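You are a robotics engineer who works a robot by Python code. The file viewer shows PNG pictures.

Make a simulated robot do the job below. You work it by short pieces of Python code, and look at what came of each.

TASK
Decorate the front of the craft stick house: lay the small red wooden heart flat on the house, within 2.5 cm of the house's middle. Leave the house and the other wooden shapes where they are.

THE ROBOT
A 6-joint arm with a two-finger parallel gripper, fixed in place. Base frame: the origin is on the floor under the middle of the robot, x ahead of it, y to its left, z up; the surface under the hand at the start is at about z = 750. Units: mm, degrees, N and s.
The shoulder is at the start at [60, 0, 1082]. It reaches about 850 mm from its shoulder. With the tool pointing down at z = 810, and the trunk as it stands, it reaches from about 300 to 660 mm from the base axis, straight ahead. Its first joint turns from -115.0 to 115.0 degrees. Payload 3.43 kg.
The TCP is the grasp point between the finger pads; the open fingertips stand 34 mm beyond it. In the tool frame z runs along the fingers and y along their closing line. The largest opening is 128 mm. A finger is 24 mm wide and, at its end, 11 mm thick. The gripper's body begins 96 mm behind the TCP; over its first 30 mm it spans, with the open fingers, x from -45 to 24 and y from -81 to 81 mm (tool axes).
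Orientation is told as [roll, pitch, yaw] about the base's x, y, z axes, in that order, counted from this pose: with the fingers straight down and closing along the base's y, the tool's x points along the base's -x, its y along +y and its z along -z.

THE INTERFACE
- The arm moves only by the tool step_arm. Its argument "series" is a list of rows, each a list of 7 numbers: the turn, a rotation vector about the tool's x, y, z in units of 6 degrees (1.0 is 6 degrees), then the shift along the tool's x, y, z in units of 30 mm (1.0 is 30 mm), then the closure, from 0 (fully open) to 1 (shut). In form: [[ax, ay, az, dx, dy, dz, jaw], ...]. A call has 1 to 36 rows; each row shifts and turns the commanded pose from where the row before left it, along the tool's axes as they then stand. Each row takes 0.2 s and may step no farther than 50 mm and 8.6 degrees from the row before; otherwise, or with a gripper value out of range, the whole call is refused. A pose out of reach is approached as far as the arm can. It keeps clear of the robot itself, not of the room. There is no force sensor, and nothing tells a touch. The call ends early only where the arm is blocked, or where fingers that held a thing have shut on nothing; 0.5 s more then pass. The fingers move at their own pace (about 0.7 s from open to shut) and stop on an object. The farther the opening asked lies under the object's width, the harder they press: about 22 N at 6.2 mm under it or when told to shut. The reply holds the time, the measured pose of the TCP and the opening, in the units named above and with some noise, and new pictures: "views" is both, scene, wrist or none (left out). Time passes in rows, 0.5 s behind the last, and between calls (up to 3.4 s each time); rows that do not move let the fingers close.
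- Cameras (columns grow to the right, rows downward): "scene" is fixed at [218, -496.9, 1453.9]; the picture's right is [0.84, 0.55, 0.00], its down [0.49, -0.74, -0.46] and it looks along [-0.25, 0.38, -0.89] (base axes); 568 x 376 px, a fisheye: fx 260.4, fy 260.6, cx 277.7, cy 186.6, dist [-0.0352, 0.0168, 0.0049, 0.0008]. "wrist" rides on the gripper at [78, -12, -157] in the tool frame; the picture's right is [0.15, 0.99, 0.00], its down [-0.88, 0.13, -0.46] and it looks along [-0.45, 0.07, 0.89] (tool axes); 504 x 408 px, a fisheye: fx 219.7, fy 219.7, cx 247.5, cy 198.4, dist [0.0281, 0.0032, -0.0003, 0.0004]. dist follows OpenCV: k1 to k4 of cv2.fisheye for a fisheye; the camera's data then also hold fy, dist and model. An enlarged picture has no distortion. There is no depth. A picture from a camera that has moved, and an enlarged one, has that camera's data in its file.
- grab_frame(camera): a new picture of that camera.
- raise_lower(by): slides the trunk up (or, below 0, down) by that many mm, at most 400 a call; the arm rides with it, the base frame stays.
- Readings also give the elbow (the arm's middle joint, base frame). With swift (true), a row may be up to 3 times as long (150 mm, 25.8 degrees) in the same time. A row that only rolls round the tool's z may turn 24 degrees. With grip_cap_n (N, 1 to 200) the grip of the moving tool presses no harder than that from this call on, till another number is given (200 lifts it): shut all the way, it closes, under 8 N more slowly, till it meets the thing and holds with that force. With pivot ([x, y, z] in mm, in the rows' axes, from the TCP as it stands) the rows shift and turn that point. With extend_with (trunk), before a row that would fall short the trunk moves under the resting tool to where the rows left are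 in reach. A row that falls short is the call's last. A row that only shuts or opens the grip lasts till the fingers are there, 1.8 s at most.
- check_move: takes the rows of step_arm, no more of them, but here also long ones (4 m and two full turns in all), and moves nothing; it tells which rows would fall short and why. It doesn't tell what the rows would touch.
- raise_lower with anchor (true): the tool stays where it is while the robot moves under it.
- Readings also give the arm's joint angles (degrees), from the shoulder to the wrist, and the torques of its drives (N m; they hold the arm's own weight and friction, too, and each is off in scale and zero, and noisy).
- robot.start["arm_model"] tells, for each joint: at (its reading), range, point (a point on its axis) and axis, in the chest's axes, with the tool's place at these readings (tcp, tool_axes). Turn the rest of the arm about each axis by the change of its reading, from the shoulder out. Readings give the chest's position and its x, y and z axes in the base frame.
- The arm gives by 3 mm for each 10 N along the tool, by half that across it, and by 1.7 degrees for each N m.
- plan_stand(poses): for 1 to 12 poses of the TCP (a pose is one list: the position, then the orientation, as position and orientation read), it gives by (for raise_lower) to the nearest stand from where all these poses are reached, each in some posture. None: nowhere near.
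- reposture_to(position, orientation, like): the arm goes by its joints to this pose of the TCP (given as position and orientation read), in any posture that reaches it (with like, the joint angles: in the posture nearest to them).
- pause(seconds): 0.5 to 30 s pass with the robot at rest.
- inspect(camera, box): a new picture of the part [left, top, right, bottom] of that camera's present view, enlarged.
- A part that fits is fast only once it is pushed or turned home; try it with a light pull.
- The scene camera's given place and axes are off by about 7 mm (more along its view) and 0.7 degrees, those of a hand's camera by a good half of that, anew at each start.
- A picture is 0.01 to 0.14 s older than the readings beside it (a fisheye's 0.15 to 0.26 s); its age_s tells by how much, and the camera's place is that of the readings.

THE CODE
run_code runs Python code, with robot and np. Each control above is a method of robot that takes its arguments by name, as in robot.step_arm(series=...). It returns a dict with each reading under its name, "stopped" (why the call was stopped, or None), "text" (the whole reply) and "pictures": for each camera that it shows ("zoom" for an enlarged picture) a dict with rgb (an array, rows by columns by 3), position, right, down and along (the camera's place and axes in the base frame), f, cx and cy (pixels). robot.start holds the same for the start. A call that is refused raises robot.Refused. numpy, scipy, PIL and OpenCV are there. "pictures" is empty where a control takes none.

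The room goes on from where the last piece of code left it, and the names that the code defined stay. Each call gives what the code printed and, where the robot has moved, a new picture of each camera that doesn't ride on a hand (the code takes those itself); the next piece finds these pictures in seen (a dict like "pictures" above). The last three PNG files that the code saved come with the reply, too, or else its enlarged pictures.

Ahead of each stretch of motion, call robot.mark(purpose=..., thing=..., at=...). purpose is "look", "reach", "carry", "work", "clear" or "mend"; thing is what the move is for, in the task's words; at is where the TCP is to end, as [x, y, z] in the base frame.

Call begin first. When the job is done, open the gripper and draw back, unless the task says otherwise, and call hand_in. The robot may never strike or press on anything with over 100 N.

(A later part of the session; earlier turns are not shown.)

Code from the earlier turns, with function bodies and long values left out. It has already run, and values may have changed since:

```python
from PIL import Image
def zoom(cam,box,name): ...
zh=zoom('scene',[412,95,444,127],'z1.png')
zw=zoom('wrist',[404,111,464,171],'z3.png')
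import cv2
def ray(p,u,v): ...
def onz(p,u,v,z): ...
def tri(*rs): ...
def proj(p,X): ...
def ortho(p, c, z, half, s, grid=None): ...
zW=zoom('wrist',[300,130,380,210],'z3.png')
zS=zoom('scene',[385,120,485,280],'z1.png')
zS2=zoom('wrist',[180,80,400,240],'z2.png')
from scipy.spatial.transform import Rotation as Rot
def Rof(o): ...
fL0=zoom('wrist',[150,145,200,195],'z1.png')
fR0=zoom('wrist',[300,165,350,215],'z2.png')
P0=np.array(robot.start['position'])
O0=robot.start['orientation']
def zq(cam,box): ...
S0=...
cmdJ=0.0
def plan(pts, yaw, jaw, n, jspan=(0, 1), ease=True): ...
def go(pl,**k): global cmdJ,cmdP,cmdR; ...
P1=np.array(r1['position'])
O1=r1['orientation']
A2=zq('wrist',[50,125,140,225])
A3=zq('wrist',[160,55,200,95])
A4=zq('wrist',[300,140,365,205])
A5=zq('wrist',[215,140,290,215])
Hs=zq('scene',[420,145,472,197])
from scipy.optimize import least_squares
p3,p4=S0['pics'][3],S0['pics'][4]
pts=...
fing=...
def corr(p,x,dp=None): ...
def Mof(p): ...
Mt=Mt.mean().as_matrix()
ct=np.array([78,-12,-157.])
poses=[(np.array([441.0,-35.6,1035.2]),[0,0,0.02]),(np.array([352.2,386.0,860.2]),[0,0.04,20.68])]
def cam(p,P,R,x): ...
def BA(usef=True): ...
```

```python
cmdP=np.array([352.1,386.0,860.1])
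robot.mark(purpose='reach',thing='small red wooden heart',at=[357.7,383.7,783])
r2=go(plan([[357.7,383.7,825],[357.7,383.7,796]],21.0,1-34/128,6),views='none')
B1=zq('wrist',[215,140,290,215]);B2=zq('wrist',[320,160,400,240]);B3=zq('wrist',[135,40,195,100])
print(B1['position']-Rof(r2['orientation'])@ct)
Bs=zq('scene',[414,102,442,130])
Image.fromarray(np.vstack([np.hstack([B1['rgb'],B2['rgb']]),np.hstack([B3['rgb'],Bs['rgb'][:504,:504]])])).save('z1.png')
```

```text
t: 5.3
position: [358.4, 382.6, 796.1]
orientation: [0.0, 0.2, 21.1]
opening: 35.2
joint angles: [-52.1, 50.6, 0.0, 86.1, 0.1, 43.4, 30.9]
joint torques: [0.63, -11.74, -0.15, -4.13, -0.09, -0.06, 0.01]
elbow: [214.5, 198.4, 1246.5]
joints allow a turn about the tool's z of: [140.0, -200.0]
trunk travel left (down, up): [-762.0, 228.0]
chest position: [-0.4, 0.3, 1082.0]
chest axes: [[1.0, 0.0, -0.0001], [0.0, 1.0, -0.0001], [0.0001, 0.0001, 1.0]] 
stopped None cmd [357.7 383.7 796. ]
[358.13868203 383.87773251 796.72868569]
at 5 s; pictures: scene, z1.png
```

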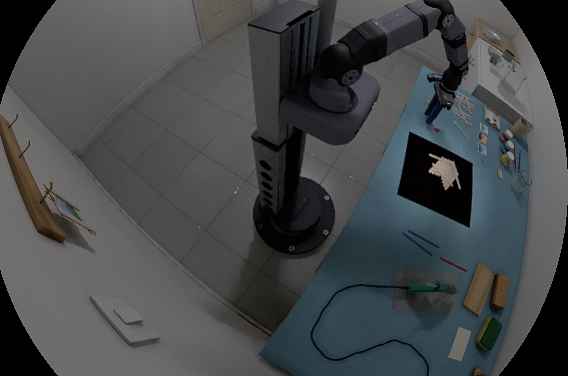

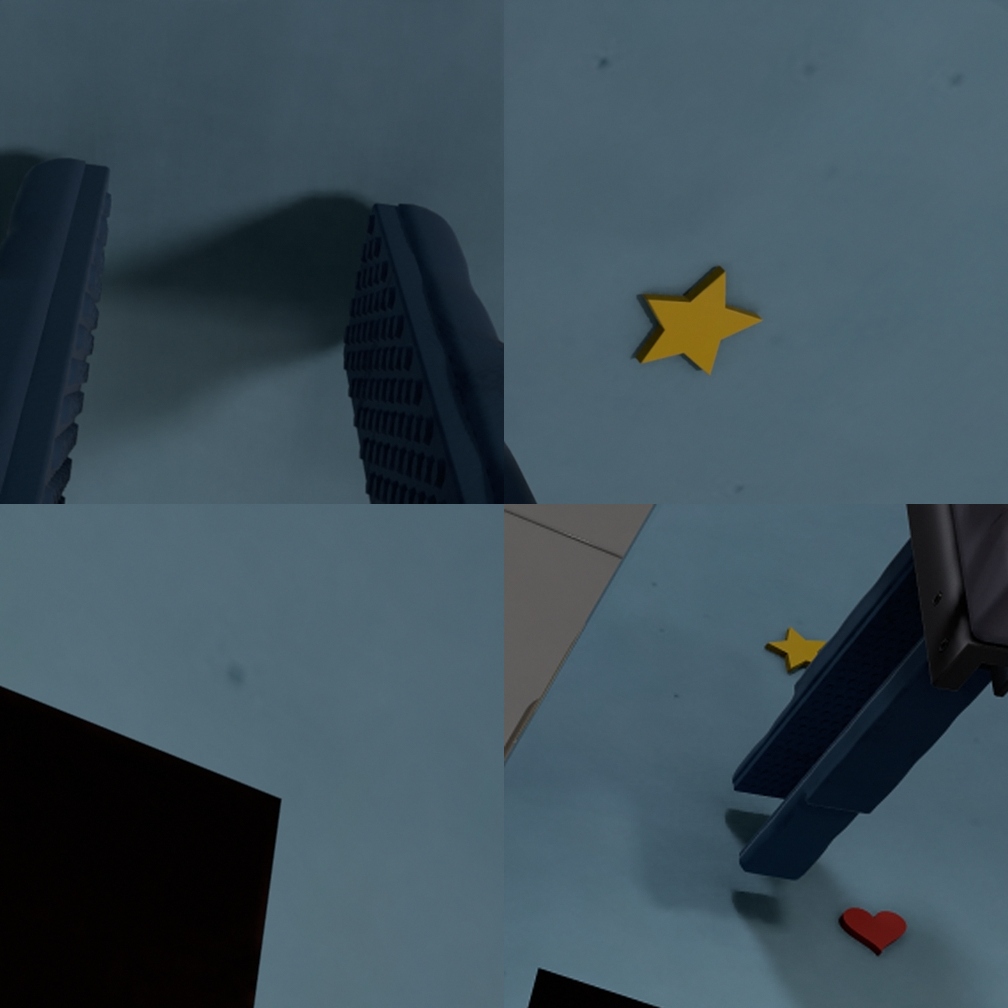

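```python
w=robot.grab_frame(camera='wrist')['pictures']['wrist']
Image.fromarray(w['rgb']).resize((1008,816),Image.LANCZOS).save('w1.png')
def redmask(im):
    im=im.astype(int);return (im[...,0]>60)&(im[...,0]>2*im[...,1])&(im[...,0]>2*im[...,2])
Bs2=zq('scene',[414,102,442,130])
for p in (zh,Bs,Bs2):
    v,u=np.nonzero(redmask(p['rgb']));print(onz(p,u.mean(),v.mean(),752))
v,u=np.nonzero(redmask(Bs2['rgb']));c=onz(Bs2,u.mean(),v.mean(),752)
Image.fromarray(ortho(Bs2,c,752,30,10,10)).save('o.png')
```

```text
[368.87743812 413.96775787 752.        ]
[428.12250137 392.98206463 752.        ]
[428.13189399 392.97592475 752.        ]
at 5 s; pictures: w1.png, o.png
```

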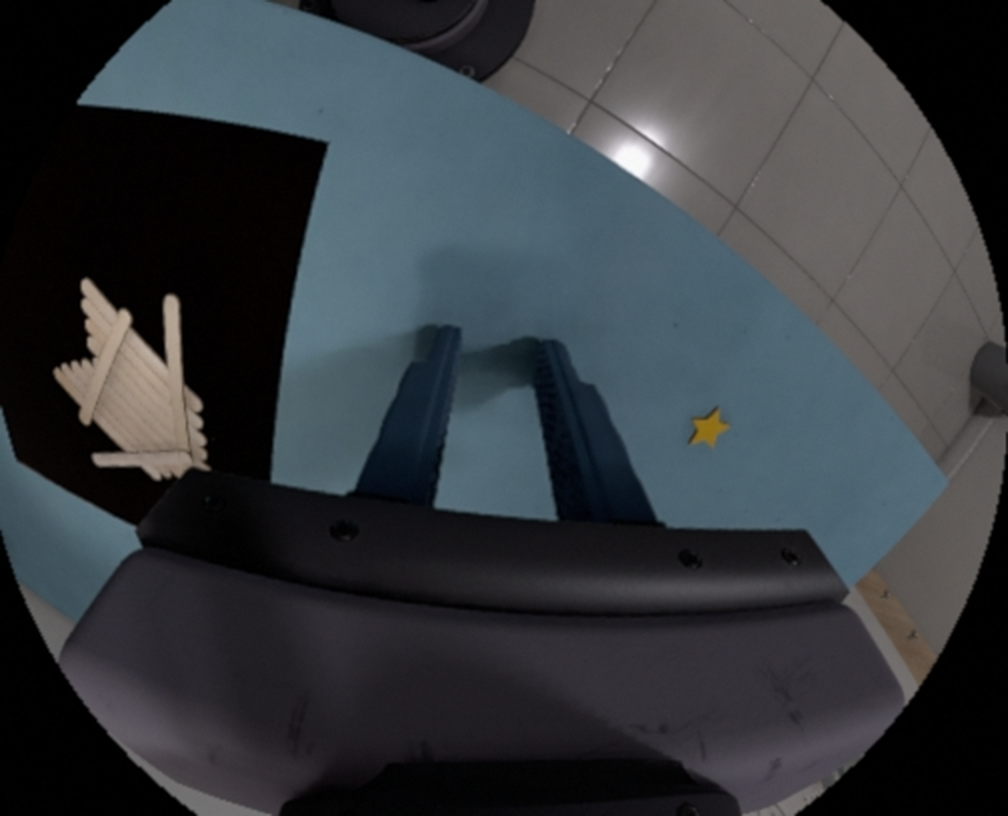

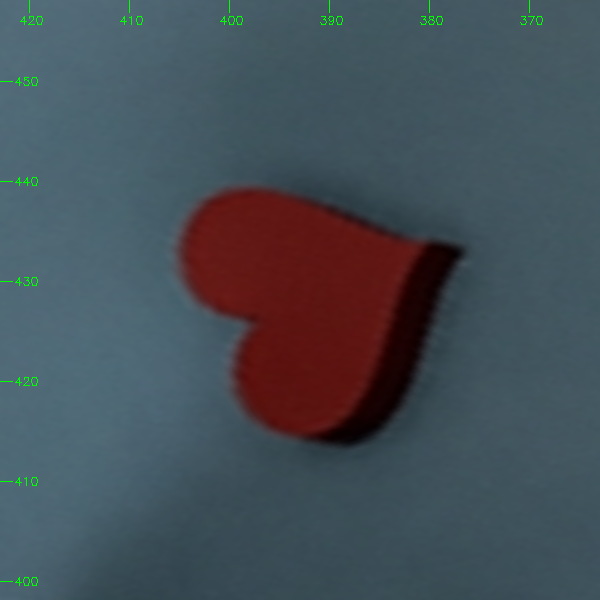

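```python
poses.append((np.array([358.0,383.4,796.2]),[0,0.1,21.03]))
pts['mat'][1].append((2,B3,281,295));pts['a'][1].append((2,B3,236,171))
pts['c'][1].append((2,B2,99.5,63));pts['d'][1].append((2,B2,306,69));pts['e'][1].append((2,B2,452,79.5))
pts['s1'][1].append((2,B2,259,320));pts['s2'][1].append((2,B2,206,375))
xc,pr=BA(True)
def W(k,p):return cam(p,*pr[k],xc)
zt=xc[9+2]
known=[(zh,303.5,350,onz(W(1,A5),359.5,302,zt)),(zh,161,246.5,onz(W(1,A4),110.5,101.5,zt)),(zh,146.5,181,onz(W(1,A4),327,107,zt)),(zh,139,135,onz(W(1,A4),484,116,zt)),
(zh,23.5,519,onz(W(1,A3),275.5,319.5,zt)),(zS,96.5,254.5,onz(W(0,S0['pics'][5]),231,186,zt)),(zS,390,366.5,onz(W(0,zS2),167,400,zt)),(zS,401,518,onz(W(0,zS2),52,412,zt))]
s=least_squares(lambda x:np.r_[x[:3]/7,x[3:]/0.7,np.concatenate([(proj(corr(p,x),X)-[u,v]) for p,u,v,X in known])],np.zeros(6));xs=s.x;print(xs.round(2),s.fun.round(1))
def topmask(p,c,z,half=25,s=10):
    im=ortho(p,c,z,half,s).astype(float);m=redmask(im);lv=np.median(im[...,0][m]);m=(im[...,0]>0.72*lv)&(im[...,0]>1.6*im[...,1])
    i,j=np.nonzero(m);return np.stack([c[0]+half-i/s,c[1]+half-j/s],1)
def heartpose(p,c,z):
    Q=topmask(p,c,z);m=Q.mean(0);best=[]
    for a in np.arange(-45,60,0.5):
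        ax=np.array([np.cos(np.radians(a)),np.sin(np.radians(a))]);ay=np.array([-ax[1],ax[0]])
        H=np.histogram2d((Q-m)@ax,(Q-m)@ay,bins=80,range=[[-20,20]]*2)[0];best.append((np.abs(H-H[::-1]).sum(),a))
    a=min(best)[1];ax=np.array([np.cos(np.radians(a)),np.sin(np.radians(a))]);ay=np.array([-ax[1],ax[0]]);t=(Q-m)@ay
    return dict(centroid=m.round(1),yaw=a,mid=(m+ay*(t.min()+t.max())/2).round(1),L=round(np.ptp(t),1),Wd=round(np.ptp((Q-m)@ax),1))
print('old wrist',heartpose(W(1,A5),[358,384],zt+3))
print('old scene',heartpose(corr(zh,xs),[358,384],zt+3))
print('new scene',heartpose(corr(Bs2,xs),[417,364],zt+3))
```

```text
cost 15.601932799163233 cam [-2.82 -0.61  3.44 -0.23 -0.14  0.26] [0.57 0.39 0.83 0.16 0.1  0.07] fing [ 1.01 11.7  33.94]
{'h': (751.79, 1.04), 'm': (748.84, 1.08), 't': (748.84, 1.05)}
{'mat': [306.5, 268.5], 'a': [294.9, 257.8], 'b': [374.8, 428.6], 'c': [302.9, 454.1], 'd': [283.9, 490.8], 'e': [271.1, 518.1], 'notch': [355.5, 389.8], 'tip': [362.0, 372.9], 's1': [331.2, 522.2], 's2': [347.9, 522.4]}
pose corr [[-0.01  0.21  0.1   0.02  0.    0.  ]
 [ 0.36 -0.25  0.95  0.02 -0.   -0.08]
 [-0.35  0.04 -1.05 -0.03 -0.01  0.07]] 
last res [ 0.3  0.1  0.   0.1 -0.2  0.1 -0.4 -0.1  0.2 -0.3]
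[-1.39  2.18  6.61 -0.95 -0.34 -0.82] [-0.2  0.3  0.9 -1.4 -0.5 -1.2  0.3 -0.4 -0.1  0.   0.1  0.2 -0.4 -0.
  0.4  0.2 -0.9  0.2 -0.3 -0.1  0.3 -0.3]
old wrist {'centroid': array([357.1, 385.9]), 'yaw': np.float64(21.0), 'mid': array([357.9, 383.7]), 'L': np.float64(22.5), 'Wd': np.float64(25.5)}
old scene {'centroid': array([356.9, 385.9]), 'yaw': np.float64(21.0), 'mid': array([357.6, 383.9]), 'L': np.float64(21.9), 'Wd': np.float64(25.4)}
new scene {'centroid': array([415.3, 367.2]), 'yaw': np.float64(25.5), 'mid': array([416.2, 365.2]), 'L': np.float64(22.2), 'Wd': np.float64(25.3)}
at 5 s; pictures: none, as the robot has not moved
```

```python
robot.mark(purpose='reach',thing='small red wooden heart',at=[416.2,365.3,784])
r3=go(plan([[405,369,800],[416.2,365.3,793]],25.5,cmdJ,5),views='none')
C1=zq('wrist',[215,140,290,215])
print(C1['position']-Rof(r3['orientation'])@ct)
Cs=zq('scene',[424,116,448,140])
w=robot.grab_frame(camera='wrist')['pictures']['wrist']
def around(w,X,h):
    u,v=proj(w,X);return [int(u-h),int(v-h),int(u+h),int(v+h)]
C2=zq('wrist',around(w,[315,490,750],40));C3=zq('wrist',around(w,[300,263,750],24))
Image.fromarray(np.vstack([np.hstack([C1['rgb'],C2['rgb']]),np.hstack([C3['rgb'],Cs['rgb'][:504,:504]])])).save('z1.png')
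```

```text
t: 6.8
position: [416.3, 365.2, 794.3]
orientation: [0.2, 0.2, 25.2]
opening: 35.2
joint angles: [-45.5, 55.1, 0.0, 77.4, 0.3, 47.6, 20.1]
joint torques: [0.79, -11.99, 0.02, -4.39, -0.16, -0.07, 0.04]
elbow: [243.7, 192.1, 1223.9]
joints allow a turn about the tool's z of: [150.0, -190.0]
trunk travel left (down, up): [-762.0, 228.0]
chest position: [-0.5, 0.2, 1082.0]
chest axes: [[1.0, 0.0, 0.0], [0.0, 1.0, 0.0], [0.0, 0.0, 1.0]] 
stopped None cmd [416.2 365.3 793. ]
[416.93767985 365.3310382  792.97152974]
Traceback (most recent call last):
  File "code15", line 10, in <module>
    C2=zq('wrist',around(w,[315,490,750],40));C3=zq('wrist',around(w,[300,263,750],24))
                                                 ~~^^^^^^^^^^^^^^^^^^^^^^^^^^^^^^^^^^^^
  File "code6", line 3, in zq
    return robot.inspect(camera=cam,box=box)['pictures']['zoom']
           ~~~~~~~~~~~~~^^^^^^^^^^^^^^^^^^^^
Refused: -11 is not a number from 0 to 408
at 7 s; pictures: scene, 035_zoom.png, 036_zoom.png, 038_zoom.png
```

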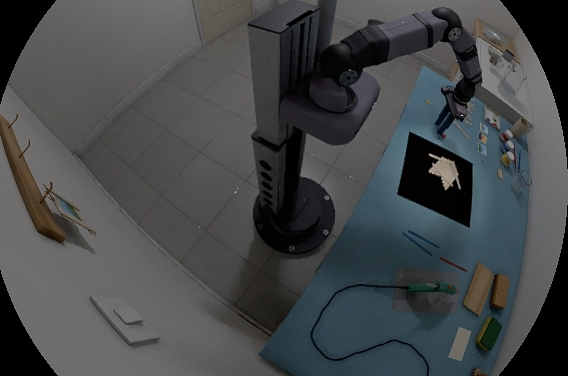

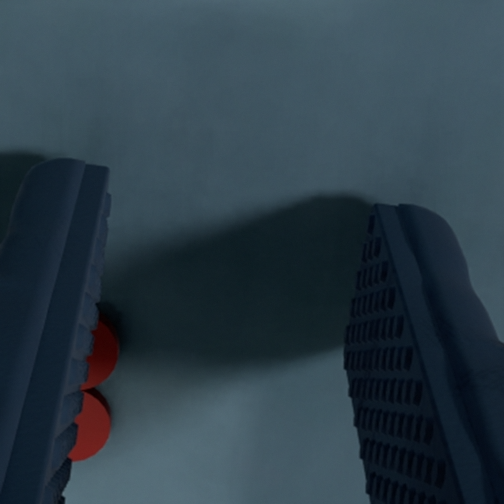

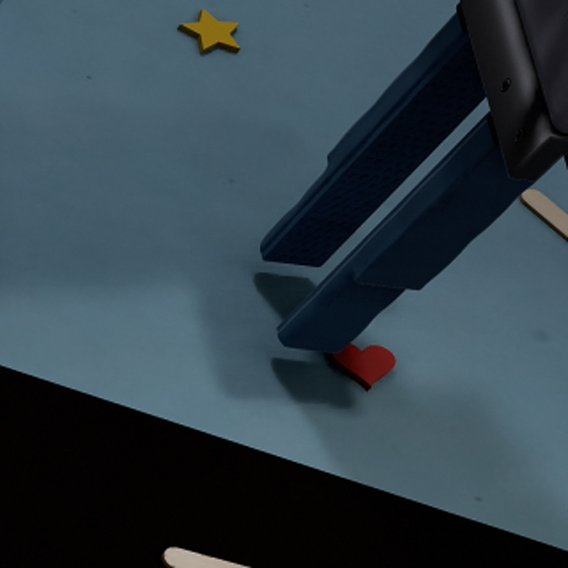

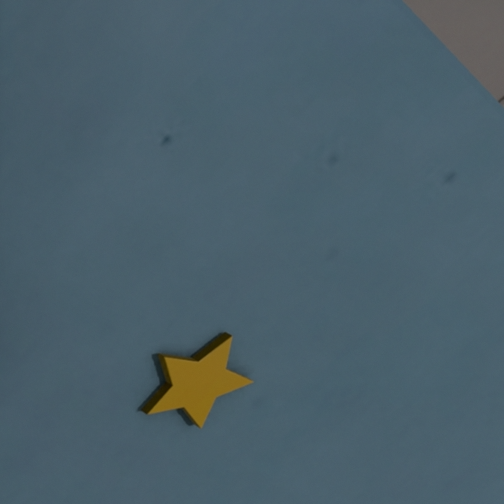

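```python
P3=np.array([416.4,365.2,793.2]);R3=Rof([0.1,0.1,25.4])
rp=robot.pause(seconds=1.5);print(rp['text'])
C1b=zq('wrist',[195,150,270,225]);Csb=zq('scene',[424,116,448,140])
print(C1b['position']-Rof(rp['orientation'])@ct)
c=[432,355]
Image.fromarray(np.vstack([np.hstack([ortho(cam(a,P3,R3,xc),c,752.5,30,9,10),ortho(corr(b,xs),c,zt+3,30,9,10)]) for a,b in((C1,Cs),(C1b,Csb))])).save('o.png')
```

```text
t: 8.3
position: [416.2, 365.2, 794.3]
orientation: [0.2, 0.2, 25.2]
opening: 35.2
joint angles: [-45.5, 55.1, 0.0, 77.5, 0.3, 47.5, 20.2]
joint torques: [0.73, -11.92, -0.08, -4.51, -0.11, -0.02, -0.03]
elbow: [243.7, 192.1, 1223.9]
trunk travel left (down, up): [-762.0, 228.0]
chest position: [-0.5, 0.2, 1082.0]
chest axes: [[1.0, 0.0, 0.0], [0.0, 1.0, 0.0], [0.0, 0.0, 1.0]]
[416.63767985 365.4310382  792.97152974]
at 8 s; pictures: scene, o.png
```

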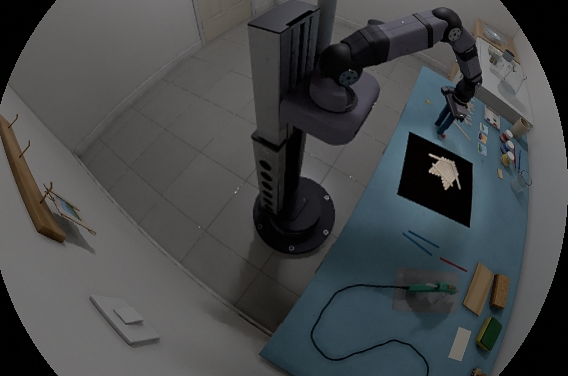

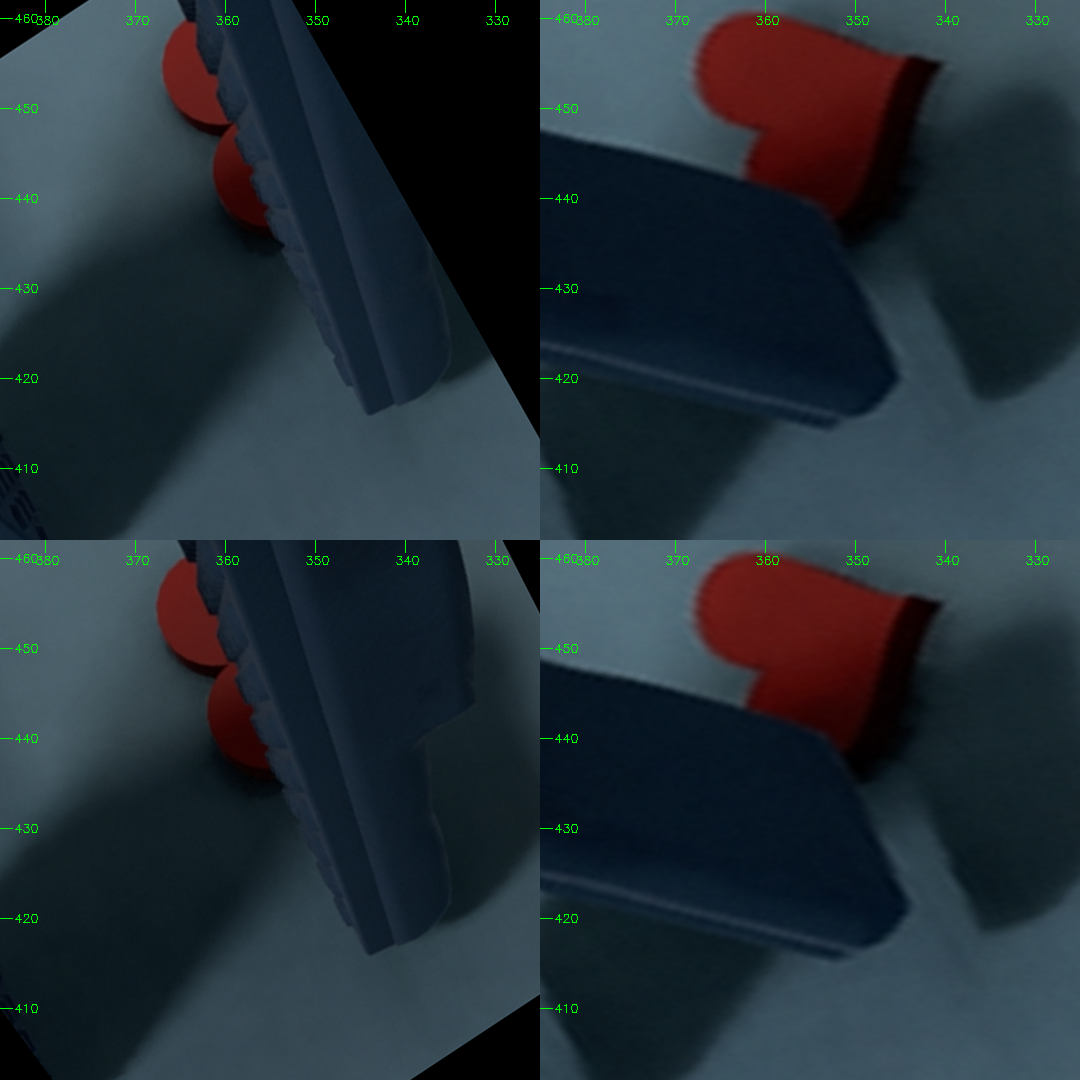

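```python
C2=zq('wrist',around(w,[315,490,750],40))
b=around(w,[300,263,750],24);C3=zq('wrist',[b[0],0,b[2],48])
C4=zq('wrist',around(w,[375,428,750],24))
C5=zq('wrist',around(w,[490,200,753],48))
Image.fromarray(np.vstack([np.hstack([C2['rgb'],C3['rgb']]),np.hstack([C4['rgb'],C5['rgb']])])).save('z1.png')
for p,X in((C3,[306.5,268.5,749]),(C3,[294.9,257.8,749]),(C4,[374.8,428.6,749])):print(proj(cam(p,P3,R3,xc),X))
```

```text
[282.50045767 216.36990039]
[253.90348094  38.31130067]
[278.32898285 246.92097797]
at 8 s; pictures: z1.png
```

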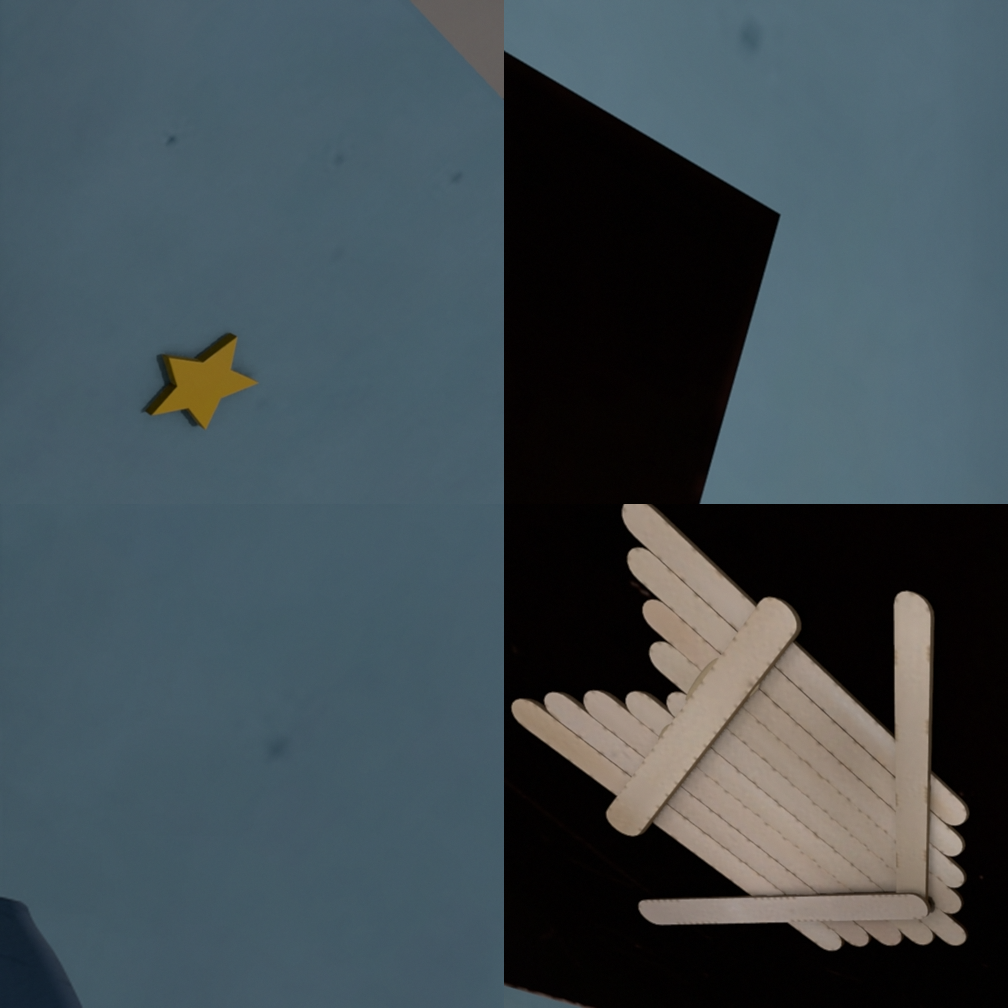

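```python
poses.append((np.array([416.4,365.3,793.4]),[0.1,0.1,25.3]))
poses[1]=(poses[1][0]+[0,0,1.8],poses[1][1])  # pictured before it had settled
pts['mat'][1].append((3,C3,277,214.5));pts['a'][1].append((3,C3,247,36.5));pts['b'][1].append((3,C4,277,243))
pts['c'][1].append((3,C2,171,140));pts['d'][1].append((3,C2,339.5,159.5));pts['e'][1].append((3,C2,457,178))
pts['s1'][1].append((3,C2,259,382.5));pts['s2'][1].append((3,C2,206,429.5))
xc,pr=BA(True);zt=xc[11]
# house panel height by plane sweep between still views
c=[490,195]
for z in np.arange(749,756.1,0.5):
    a=ortho(W(0,zW),c,z,105,3).mean(2);b=ortho(W(3,C5),c,z,105,3).mean(2)
    out=[]
    for (x0,x1,y0,y1) in((430,470,130,155),(460,530,243,268),(495,520,105,130)):
        sl=(slice(int((c[0]+105-x1)*3),int((c[0]+105-x0)*3)),slice(int((c[1]+105-y1)*3),int((c[1]+105-y0)*3)))
        out.append(np.corrcoef(a[sl].ravel(),b[sl].ravel())[0,1])
    print(z,np.round(out,3))
Image.fromarray(np.hstack([ortho(W(0,zW),c,752.5,105,3,20),ortho(W(3,C5),c,752.5,105,3,20)])).save('o.png')
```

```text
cost 10.9013713256581 cam [-3.11 -0.64  3.41 -0.14 -0.12  0.3 ] [0.53 0.34 0.82 0.14 0.09 0.07] fing [ 0.99 11.71 33.94]
{'h': (752.25, 1.0), 'm': (749.4, 1.02), 't': (749.23, 1.01)}
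{'mat': [306.4, 268.4], 'a': [294.8, 257.6], 'b': [374.7, 428.6], 'c': [302.9, 454.2], 'd': [283.8, 491.1], 'e': [271.0, 518.5], 'notch': [355.5, 389.8], 'tip': [362.0, 372.9], 's1': [331.2, 522.4], 's2': [347.9, 522.6]}
pose corr [[ 0.08  0.1   0.13  0.03 -0.01  0.01]
 [ 0.34 -0.26  0.15  0.02 -0.01 -0.08]
 [-0.41 -0.01 -0.34 -0.02  0.01  0.08]
 [-0.01  0.17  0.07 -0.03 -0.   -0.04]] 
last res [ 0.2  0.4  0.  -0.1 -0.1  0.1 -0.4 -0.   0.1 -0.4]
749.0 [0.678 0.743 0.743]
749.5 [0.734 0.786 0.771]
750.0 [0.789 0.832 0.804]
750.5 [0.842 0.88  0.847]
751.0 [0.892 0.925 0.894]
751.5 [0.934 0.957 0.94 ]
752.0 [0.956 0.961 0.963]
752.5 [0.938 0.926 0.943]
753.0 [0.889 0.869 0.897]
753.5 [0.829 0.808 0.845]
754.0 [0.771 0.749 0.798]
754.5 [0.716 0.694 0.756]
755.0 [0.663 0.643 0.719]
755.5 [0.613 0.595 0.686]
756.0 [0.564 0.55  0.656]
at 8 s; pictures: o.png
```

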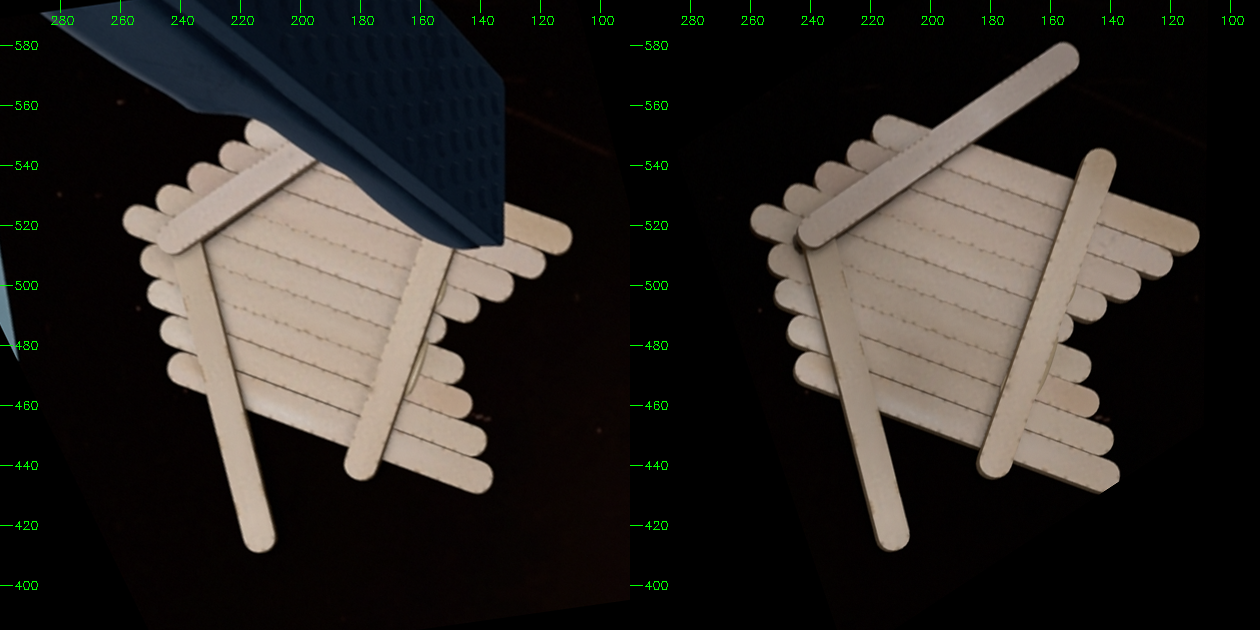

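```python
robot.mark(purpose='reach',thing='small red wooden heart',at=[450.4,354.3,784])
pl=plan([[445,356,795],[450.3,354.3,791]],27.3,cmdJ,4)
pl[0].append([0,0,0,0,0,0,cmdJ])
r4=go(pl,views='none')
D1=zq('wrist',[215,140,290,215]);print(D1['position']-Rof(r4['orientation'])@ct)
Ds=zq('scene',[430,120,454,144])
Image.fromarray(np.hstack([D1['rgb'],Ds['rgb'][:504,:504]])).save('z1.png')
```

```text
t: 9.4
position: [452.2, 354.1, 790.5]
orientation: [0.2, 0.2, 26.9]
opening: 35.2
joint angles: [-42.1, 58.6, 0.0, 70.9, 0.3, 50.7, 14.9]
joint torques: [0.71, -12.33, -0.2, -4.6, -0.18, -0.04, 0.04]
elbow: [262.1, 182.3, 1211.1]
joints allow a turn about the tool's z of: [150.0, -180.0]
trunk travel left (down, up): [-762.0, 228.0]
chest position: [-0.5, 0.2, 1082.0]
chest axes: [[1.0, 0.0, 0.0], [0.0, 1.0, 0.0], [0.0, 0.0, 1.0]] 
stopped None cmd [450.3 354.3 791. ]
[451.69405081 355.33205015 791.27152974]
at 9 s; pictures: scene, z1.png
```

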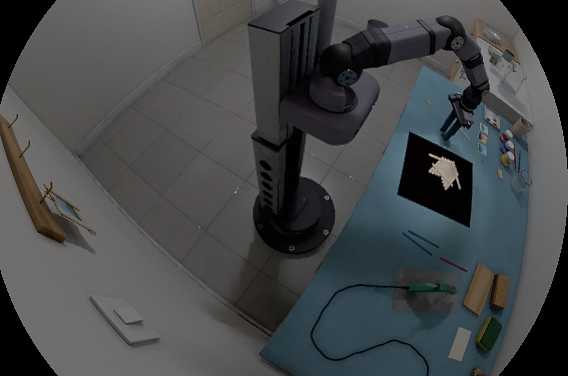

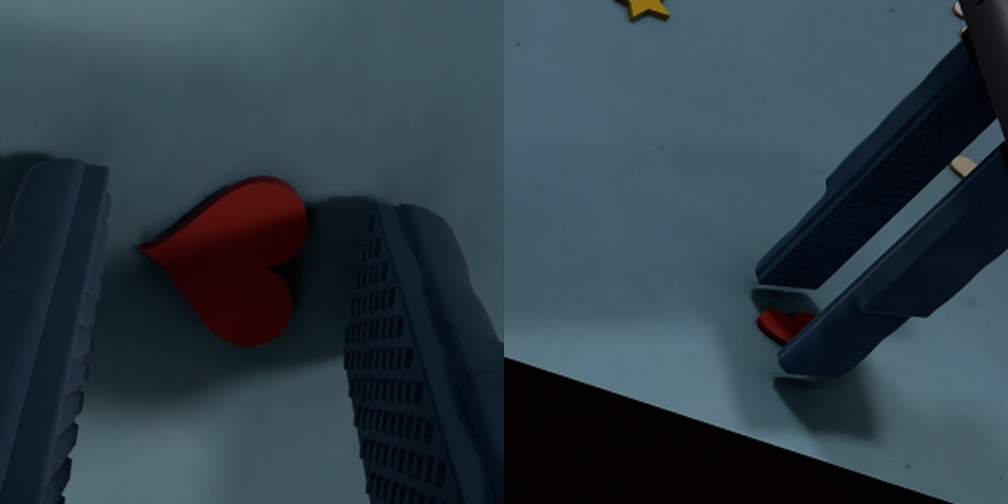

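```python
P4=np.array([451.2,354.6,791.0]);R4=Rof([0.1,0.1,27.0])
print(heartpose(cam(D1,P4,R4,xc),[450,354],zt+3))
print(onz(cam(D1,P4,R4,xc),138,248,zt+3),onz(cam(D1,P4,R4,xc),267,269,zt+3))
known=[(zh,303.5,350,onz(W(1,A5),359.5,302,zt)),(zh,161,246.5,onz(W(1,A4),110.5,101.5,zt)),(zh,146.5,181,onz(W(1,A4),327,107,zt)),(zh,139,135,onz(W(1,A4),484,116,zt)),
(zh,23.5,519,onz(W(1,A3),275.5,319.5,zt)),(zS,96.5,254.5,onz(W(0,S0['pics'][5]),231,186,zt)),(zS,390,366.5,onz(W(0,zS2),167,400,zt)),(zS,401,518,onz(W(0,zS2),52,412,zt))]
xs=least_squares(lambda x:np.r_[x[:3]/7,x[3:]/0.7,np.concatenate([(proj(corr(p,x),X)-[u,v]) for p,u,v,X in known])],np.zeros(6)).x
q=corr(Ds,xs);S=6;u0,v0=230,245
im=cv2.resize(np.clip(Ds['rgb'][v0:v0+160,u0:u0+160].astype(float)*2,0,255).astype(np.uint8),None,fx=S,fy=S,interpolation=cv2.INTER_CUBIC)
L=[P4+R4@np.array([x,y,34]) for x in(-11.7,11.7) for y in(18.6,-18.6)]+[onz(cam(D1,P4,R4,xc),u,v,zt+3) for u,v in((267,269),(265,179),(200,211))]
for X in L:
    u,v=proj(q,X);cv2.circle(im,(int((u-u0+.5)*S),int((v-v0+.5)*S)),3,(0,255,0),-1)
print(proj(q,L[0])-proj(q,L[0]-[0,0,1]))
Image.fromarray(im).save('z1.png')
```

```text
{'centroid': array([445.3, 352.4]), 'yaw': np.float64(58.0), 'mid': array([447.2, 351.2]), 'L': np.float64(21.1), 'Wd': np.float64(6.8)}
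[458.30938413 343.38278969 752.23275774] [450.30789512 360.4802282  752.23275774]
[ 1.67908648 -1.61025245]
at 9 s; pictures: z1.png
```

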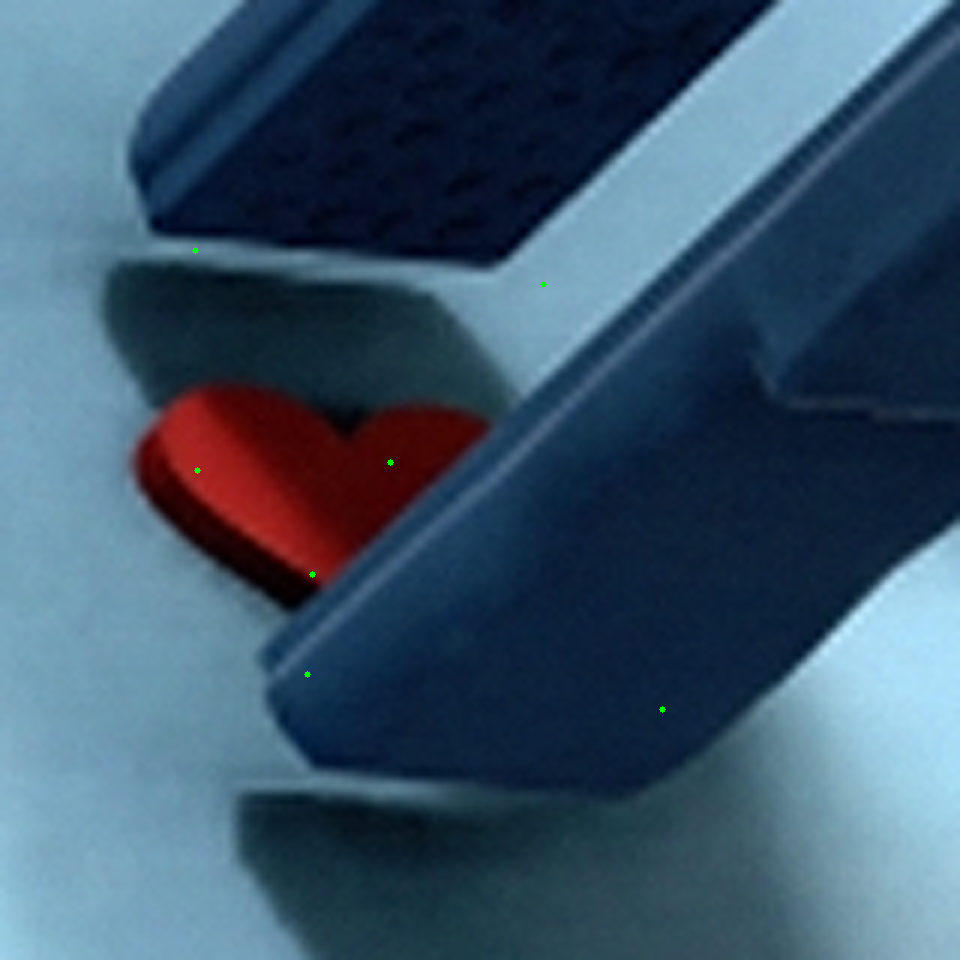

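```python
D2=zq('wrist',[215,140,290,215]);print(D2['age_s'])
Image.fromarray(np.hstack([ortho(cam(p,np.array([0,0,791.]),Rof([0,0,0]),xc),[0,0],zt+3,25,10,5) for p in (D1,D2)])).save('z1.png')
```

```text
0.203
at 9 s; pictures: z1.png
```

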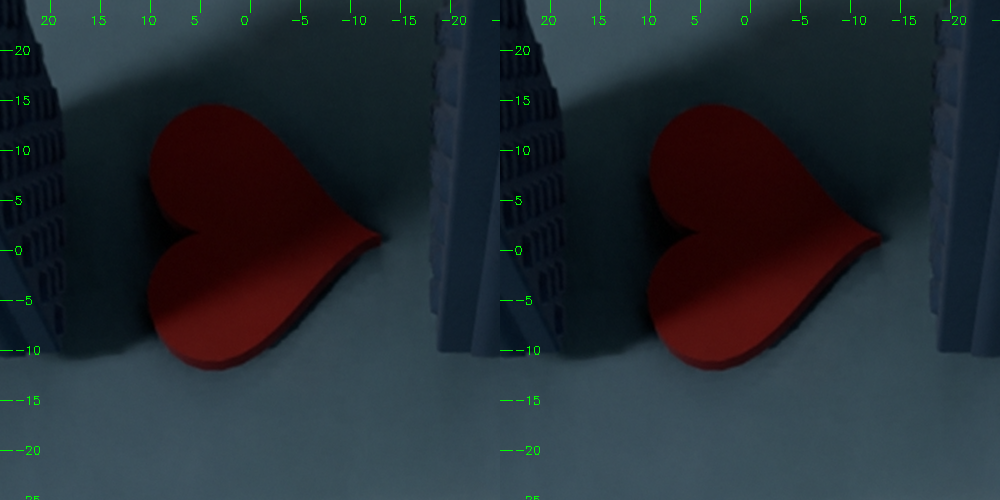

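```python
robot.mark(purpose='reach',thing='small red wooden heart',at=[451.3,354.1,783.6])
rows,P,R,_=plan([[451.3,354.1,783.6]],27.3,cmdJ,3)
rows+= [[0,0,0,0,0,0,1.0]]
r5=go((rows,P,R,1.0),views='none',grip_cap_n=10)
E1=zq('wrist',[215,140,290,215]);print(E1['position']-Rof(r5['orientation'])@ct)
Es=zq('scene',[430,120,454,144])
Image.fromarray(np.clip(np.hstack([E1['rgb'],Es['rgb'][:504,:504]])*1.6,0,255).astype(np.uint8)).save('z1.png')
```

```text
t: 11.4
position: [451.4, 354.5, 784.1]
orientation: [0.0, 0.0, 27.3]
opening: 22.5
joint angles: [-42.1, 59.4, 0.0, 70.8, 0.0, 49.8, 14.8]
joint torques: [0.67, -11.33, -0.1, -4.19, -0.05, 0.05, -0.05]
elbow: [262.9, 183.2, 1203.3]
joints allow a turn about the tool's z of: [150.0, -180.0]
trunk travel left (down, up): [-762.0, 228.0]
chest position: [-0.6, 0.0, 1082.0]
chest axes: [[1.0, 0.0, 0.0001], [0.0, 1.0, 0.0002], [-0.0001, -0.0002, 1.0]] 
stopped None cmd [451.3 354.1 783.6]
[452.10834949 356.03807204 784.        ]
at 11 s; pictures: scene, z1.png
```

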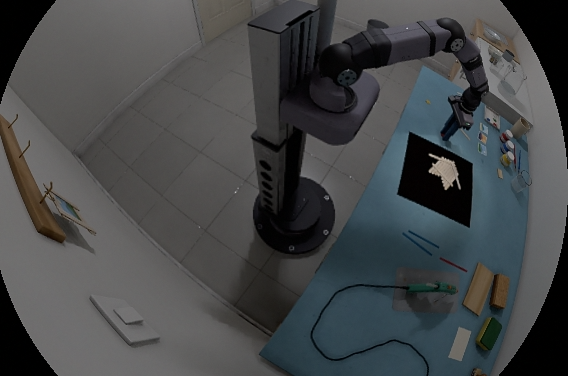

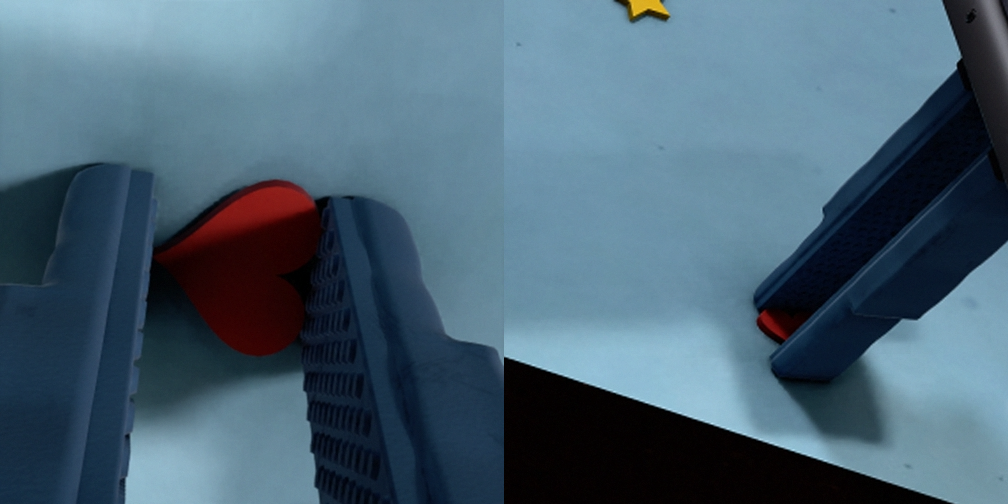

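```python
robot.mark(purpose='carry',thing='small red wooden heart',at=[500.6,195.6,786.8])
pl=plan([[451.3,354.1,850],[500.6,195.6,860],[500.6,195.6,797]],-19,1.0,14)
pl[0].append([0,0,0,0,0,0,1.0])
r6=go(pl,views='none')
F1=zq('wrist',[215,140,290,215]);print(F1['position']-Rof(r6['orientation'])@ct)
F2=zq('wrist',[160,95,340,275])
Fs=zq('scene',[422,148,468,194])
Image.fromarray(np.hstack([F1['rgb'],Fs['rgb'][:504,:504]])).save('z1.png')
Image.fromarray(ortho(cam(F2,np.array([0,0,797.]),Rof([0,0,0]),xc),[0,0],752.7,90,5,10)).save('o.png')
```

```text
t: 14.7
position: [499.7, 194.5, 797.4]
orientation: [0.0, 0.2, -18.9]
opening: 22.5
joint angles: [-23.7, 50.0, 0.0, 87.1, 0.1, 43.0, 42.5]
joint torques: [0.83, -11.01, -0.23, -4.62, -0.1, 0.0, -0.05]
elbow: [288.4, 101.5, 1246.9]
joints allow a turn about the tool's z of: [130.0, -210.0]
trunk travel left (down, up): [-762.0, 228.0]
chest position: [-0.5, 0.2, 1082.0]
chest axes: [[1.0, 0.0, 0.0], [0.0, 1.0, 0.0], [0.0, 0.0, 1.0]] 
stopped None cmd [500.6 195.6 797. ]
[501.86273212 195.06513681 797.42868569]
at 15 s; pictures: scene, z1.png, o.png
```

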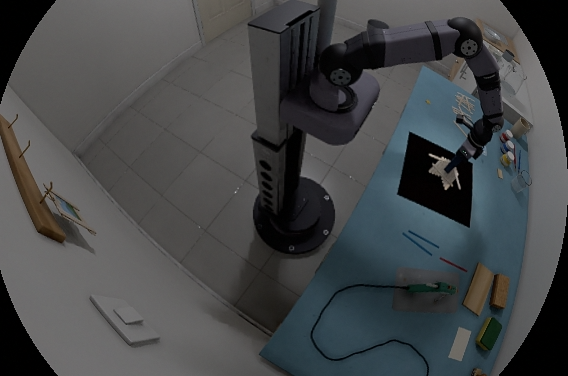

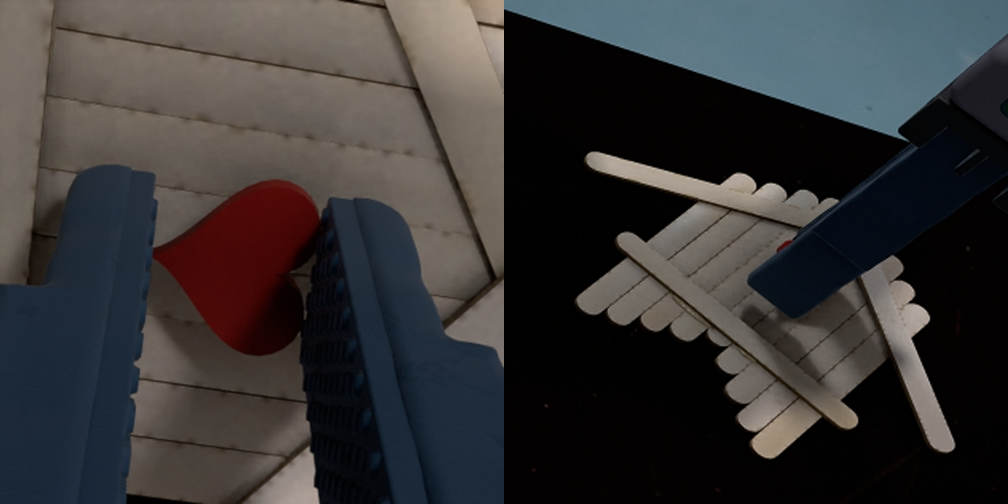

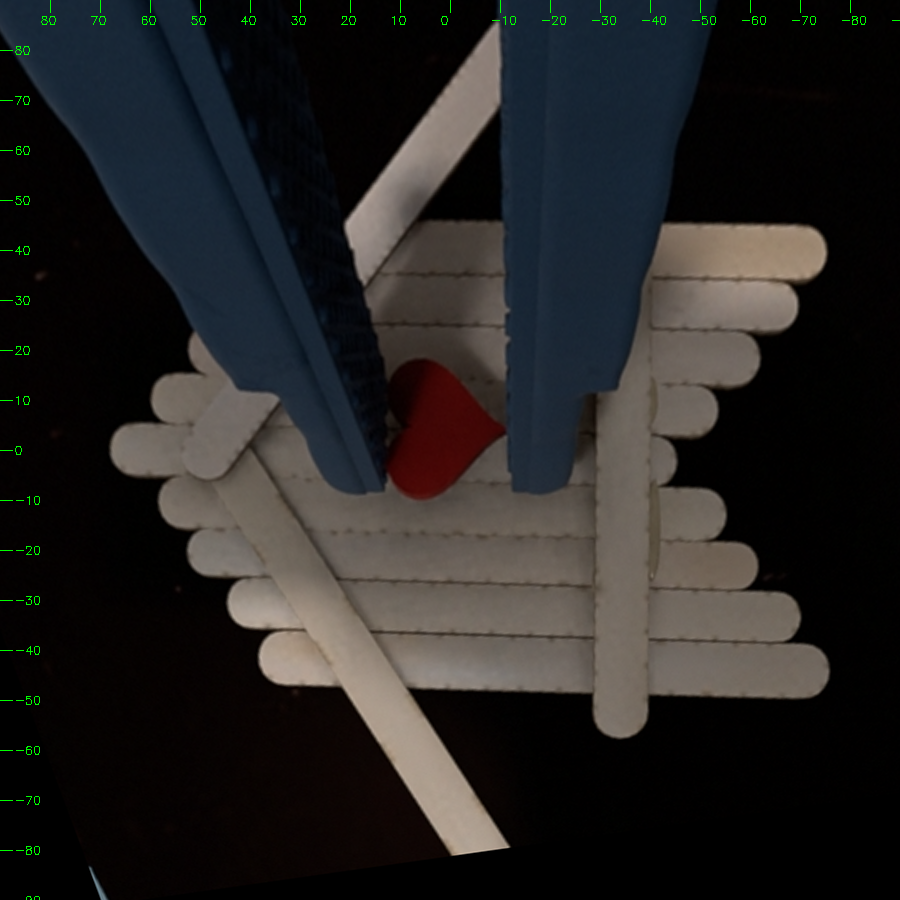

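```python
T=[500.0,196.7,787.1]
robot.mark(purpose='carry',thing='small red wooden heart',at=T)
r7=go(plan([T],-19,1.0,4),views='none')
G1=zq('wrist',[215,140,290,215])
if r7['stopped'] is None and r7['position'][2]<789:
    robot.mark(purpose='clear',thing='small red wooden heart',at=[500,196.7,900])
    cmdJ=1-29/128
    rows,P,R,J=plan([[500,196.7,810],[500,196.7,900]],-19,0.3,8,jspan=(0.5,1))
    r8=go(([[0,0,0,0,0,0,cmdJ]]+rows,P,R,J),views='none')
G2=zq('wrist',[185,85,310,210]);Gs=zq('scene',[420,145,472,197])
Image.fromarray(np.hstack([G1['rgb'],G2['rgb']])).save('z1.png')
Image.fromarray(np.hstack([Hs['rgb'],Gs['rgb']])).save('z2.png')
```

```text
t: 16.0
position: [500.7, 195.7, 787.0]
orientation: [-0.1, 0.2, -18.9]
opening: 22.5
joint angles: [-24.0, 51.5, 0.0, 86.5, 0.1, 42.1, 42.7]
joint torques: [1.05, -11.03, -0.16, -4.48, -0.08, 0.06, -0.07]
elbow: [288.5, 105.1, 1241.7]
joints allow a turn about the tool's z of: [130.0, -210.0]
trunk travel left (down, up): [-762.0, 228.0]
chest position: [-0.5, 0.2, 1082.0]
chest axes: [[1.0, 0.0, 0.0], [0.0, 1.0, 0.0], [0.0, 0.0, 1.0]] 
stopped None cmd [500.  196.7 787.1]
t: 18.5
position: [501.2, 195.8, 899.1]
orientation: [0.0, -0.1, -18.8]
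opening: 89.2
joint angles: [-23.9, 38.2, 0.0, 86.2, 0.0, 55.4, 42.7]
joint torques: [0.83, -10.48, -0.21, -5.24, -0.09, 0.06, -0.02]
elbow: [254.5, 85.8, 1296.1]
joints allow a turn about the tool's z of: [130.0, -210.0]
trunk travel left (down, up): [-762.0, 228.0]
chest position: [-0.5, 0.2, 1082.0]
chest axes: [[1.0, 0.0, 0.0], [0.0, 1.0, 0.0], [0.0, 0.0, 1.0]] 
stopped None cmd [500.  196.7 900. ]
at 18 s; pictures: scene, z1.png, z2.png
```

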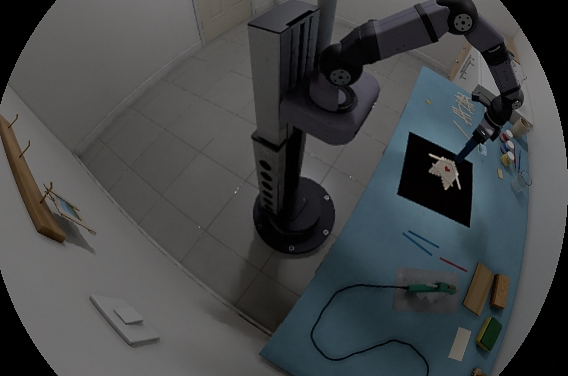

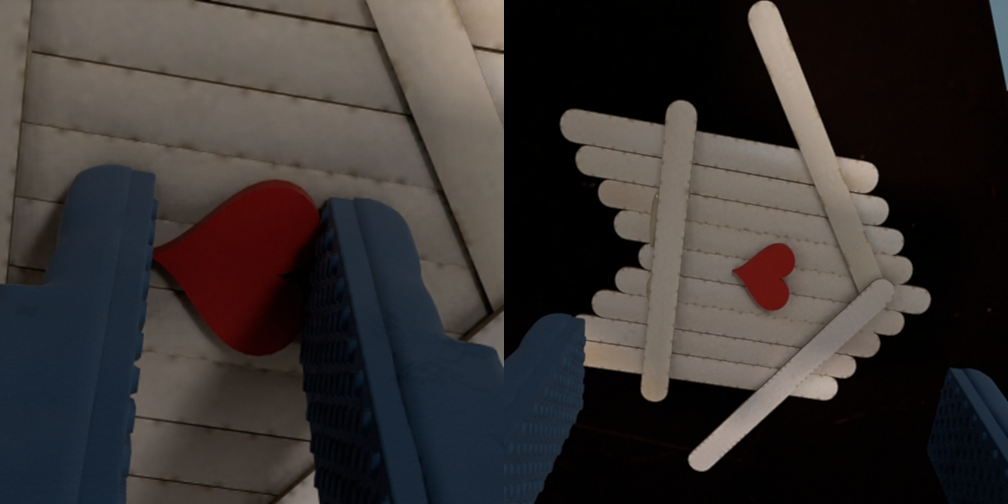

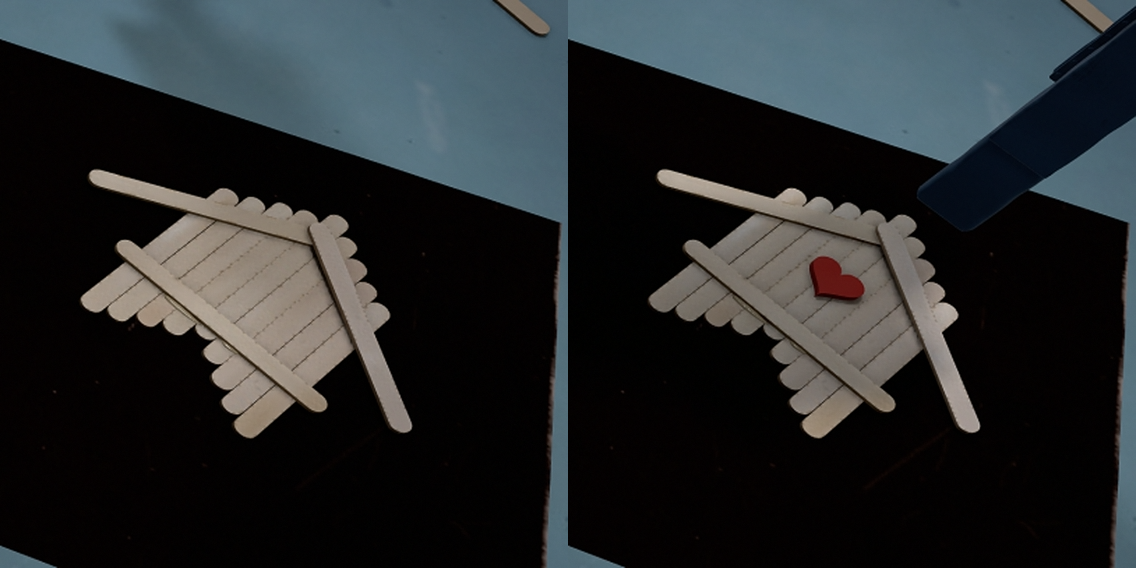

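```python
robot.pause(seconds=1.0)
Gs2=zq('scene',[420,145,472,197]);zh2=zq('scene',[412,95,444,127])
c=[495,190];h=95;s=5
for p in (Hs,Gs,Gs2):
    im=ortho(corr(p,xs),c,752.5,h,s).astype(int)
    i,j=np.nonzero((im[...,0]>45)&(im[...,0]>im[...,2]));hc=np.array([c[0]+h-i.mean()/s,c[1]+h-j.mean()/s]);print('house',hc.round(1))
    if p is not Hs:
        i,j=np.nonzero(redmask(ortho(corr(p,xs),c,755,h,s)));m=np.array([c[0]+h-i.mean()/s,c[1]+h-j.mean()/s]);print(' heart',m.round(1),'dist',np.linalg.norm(m-hc).round(1))
Image.fromarray(np.hstack([zh['rgb'],zh2['rgb'],Gs2['rgb']])).save('z1.png')
```

```text
house [496.9 188.2]
house [497.2 188.3]
 heart [500.2 198.8] dist 10.9
house [497.2 188.3]
 heart [500.2 198.9] dist 11.0
at 19 s; pictures: scene, z1.png
```

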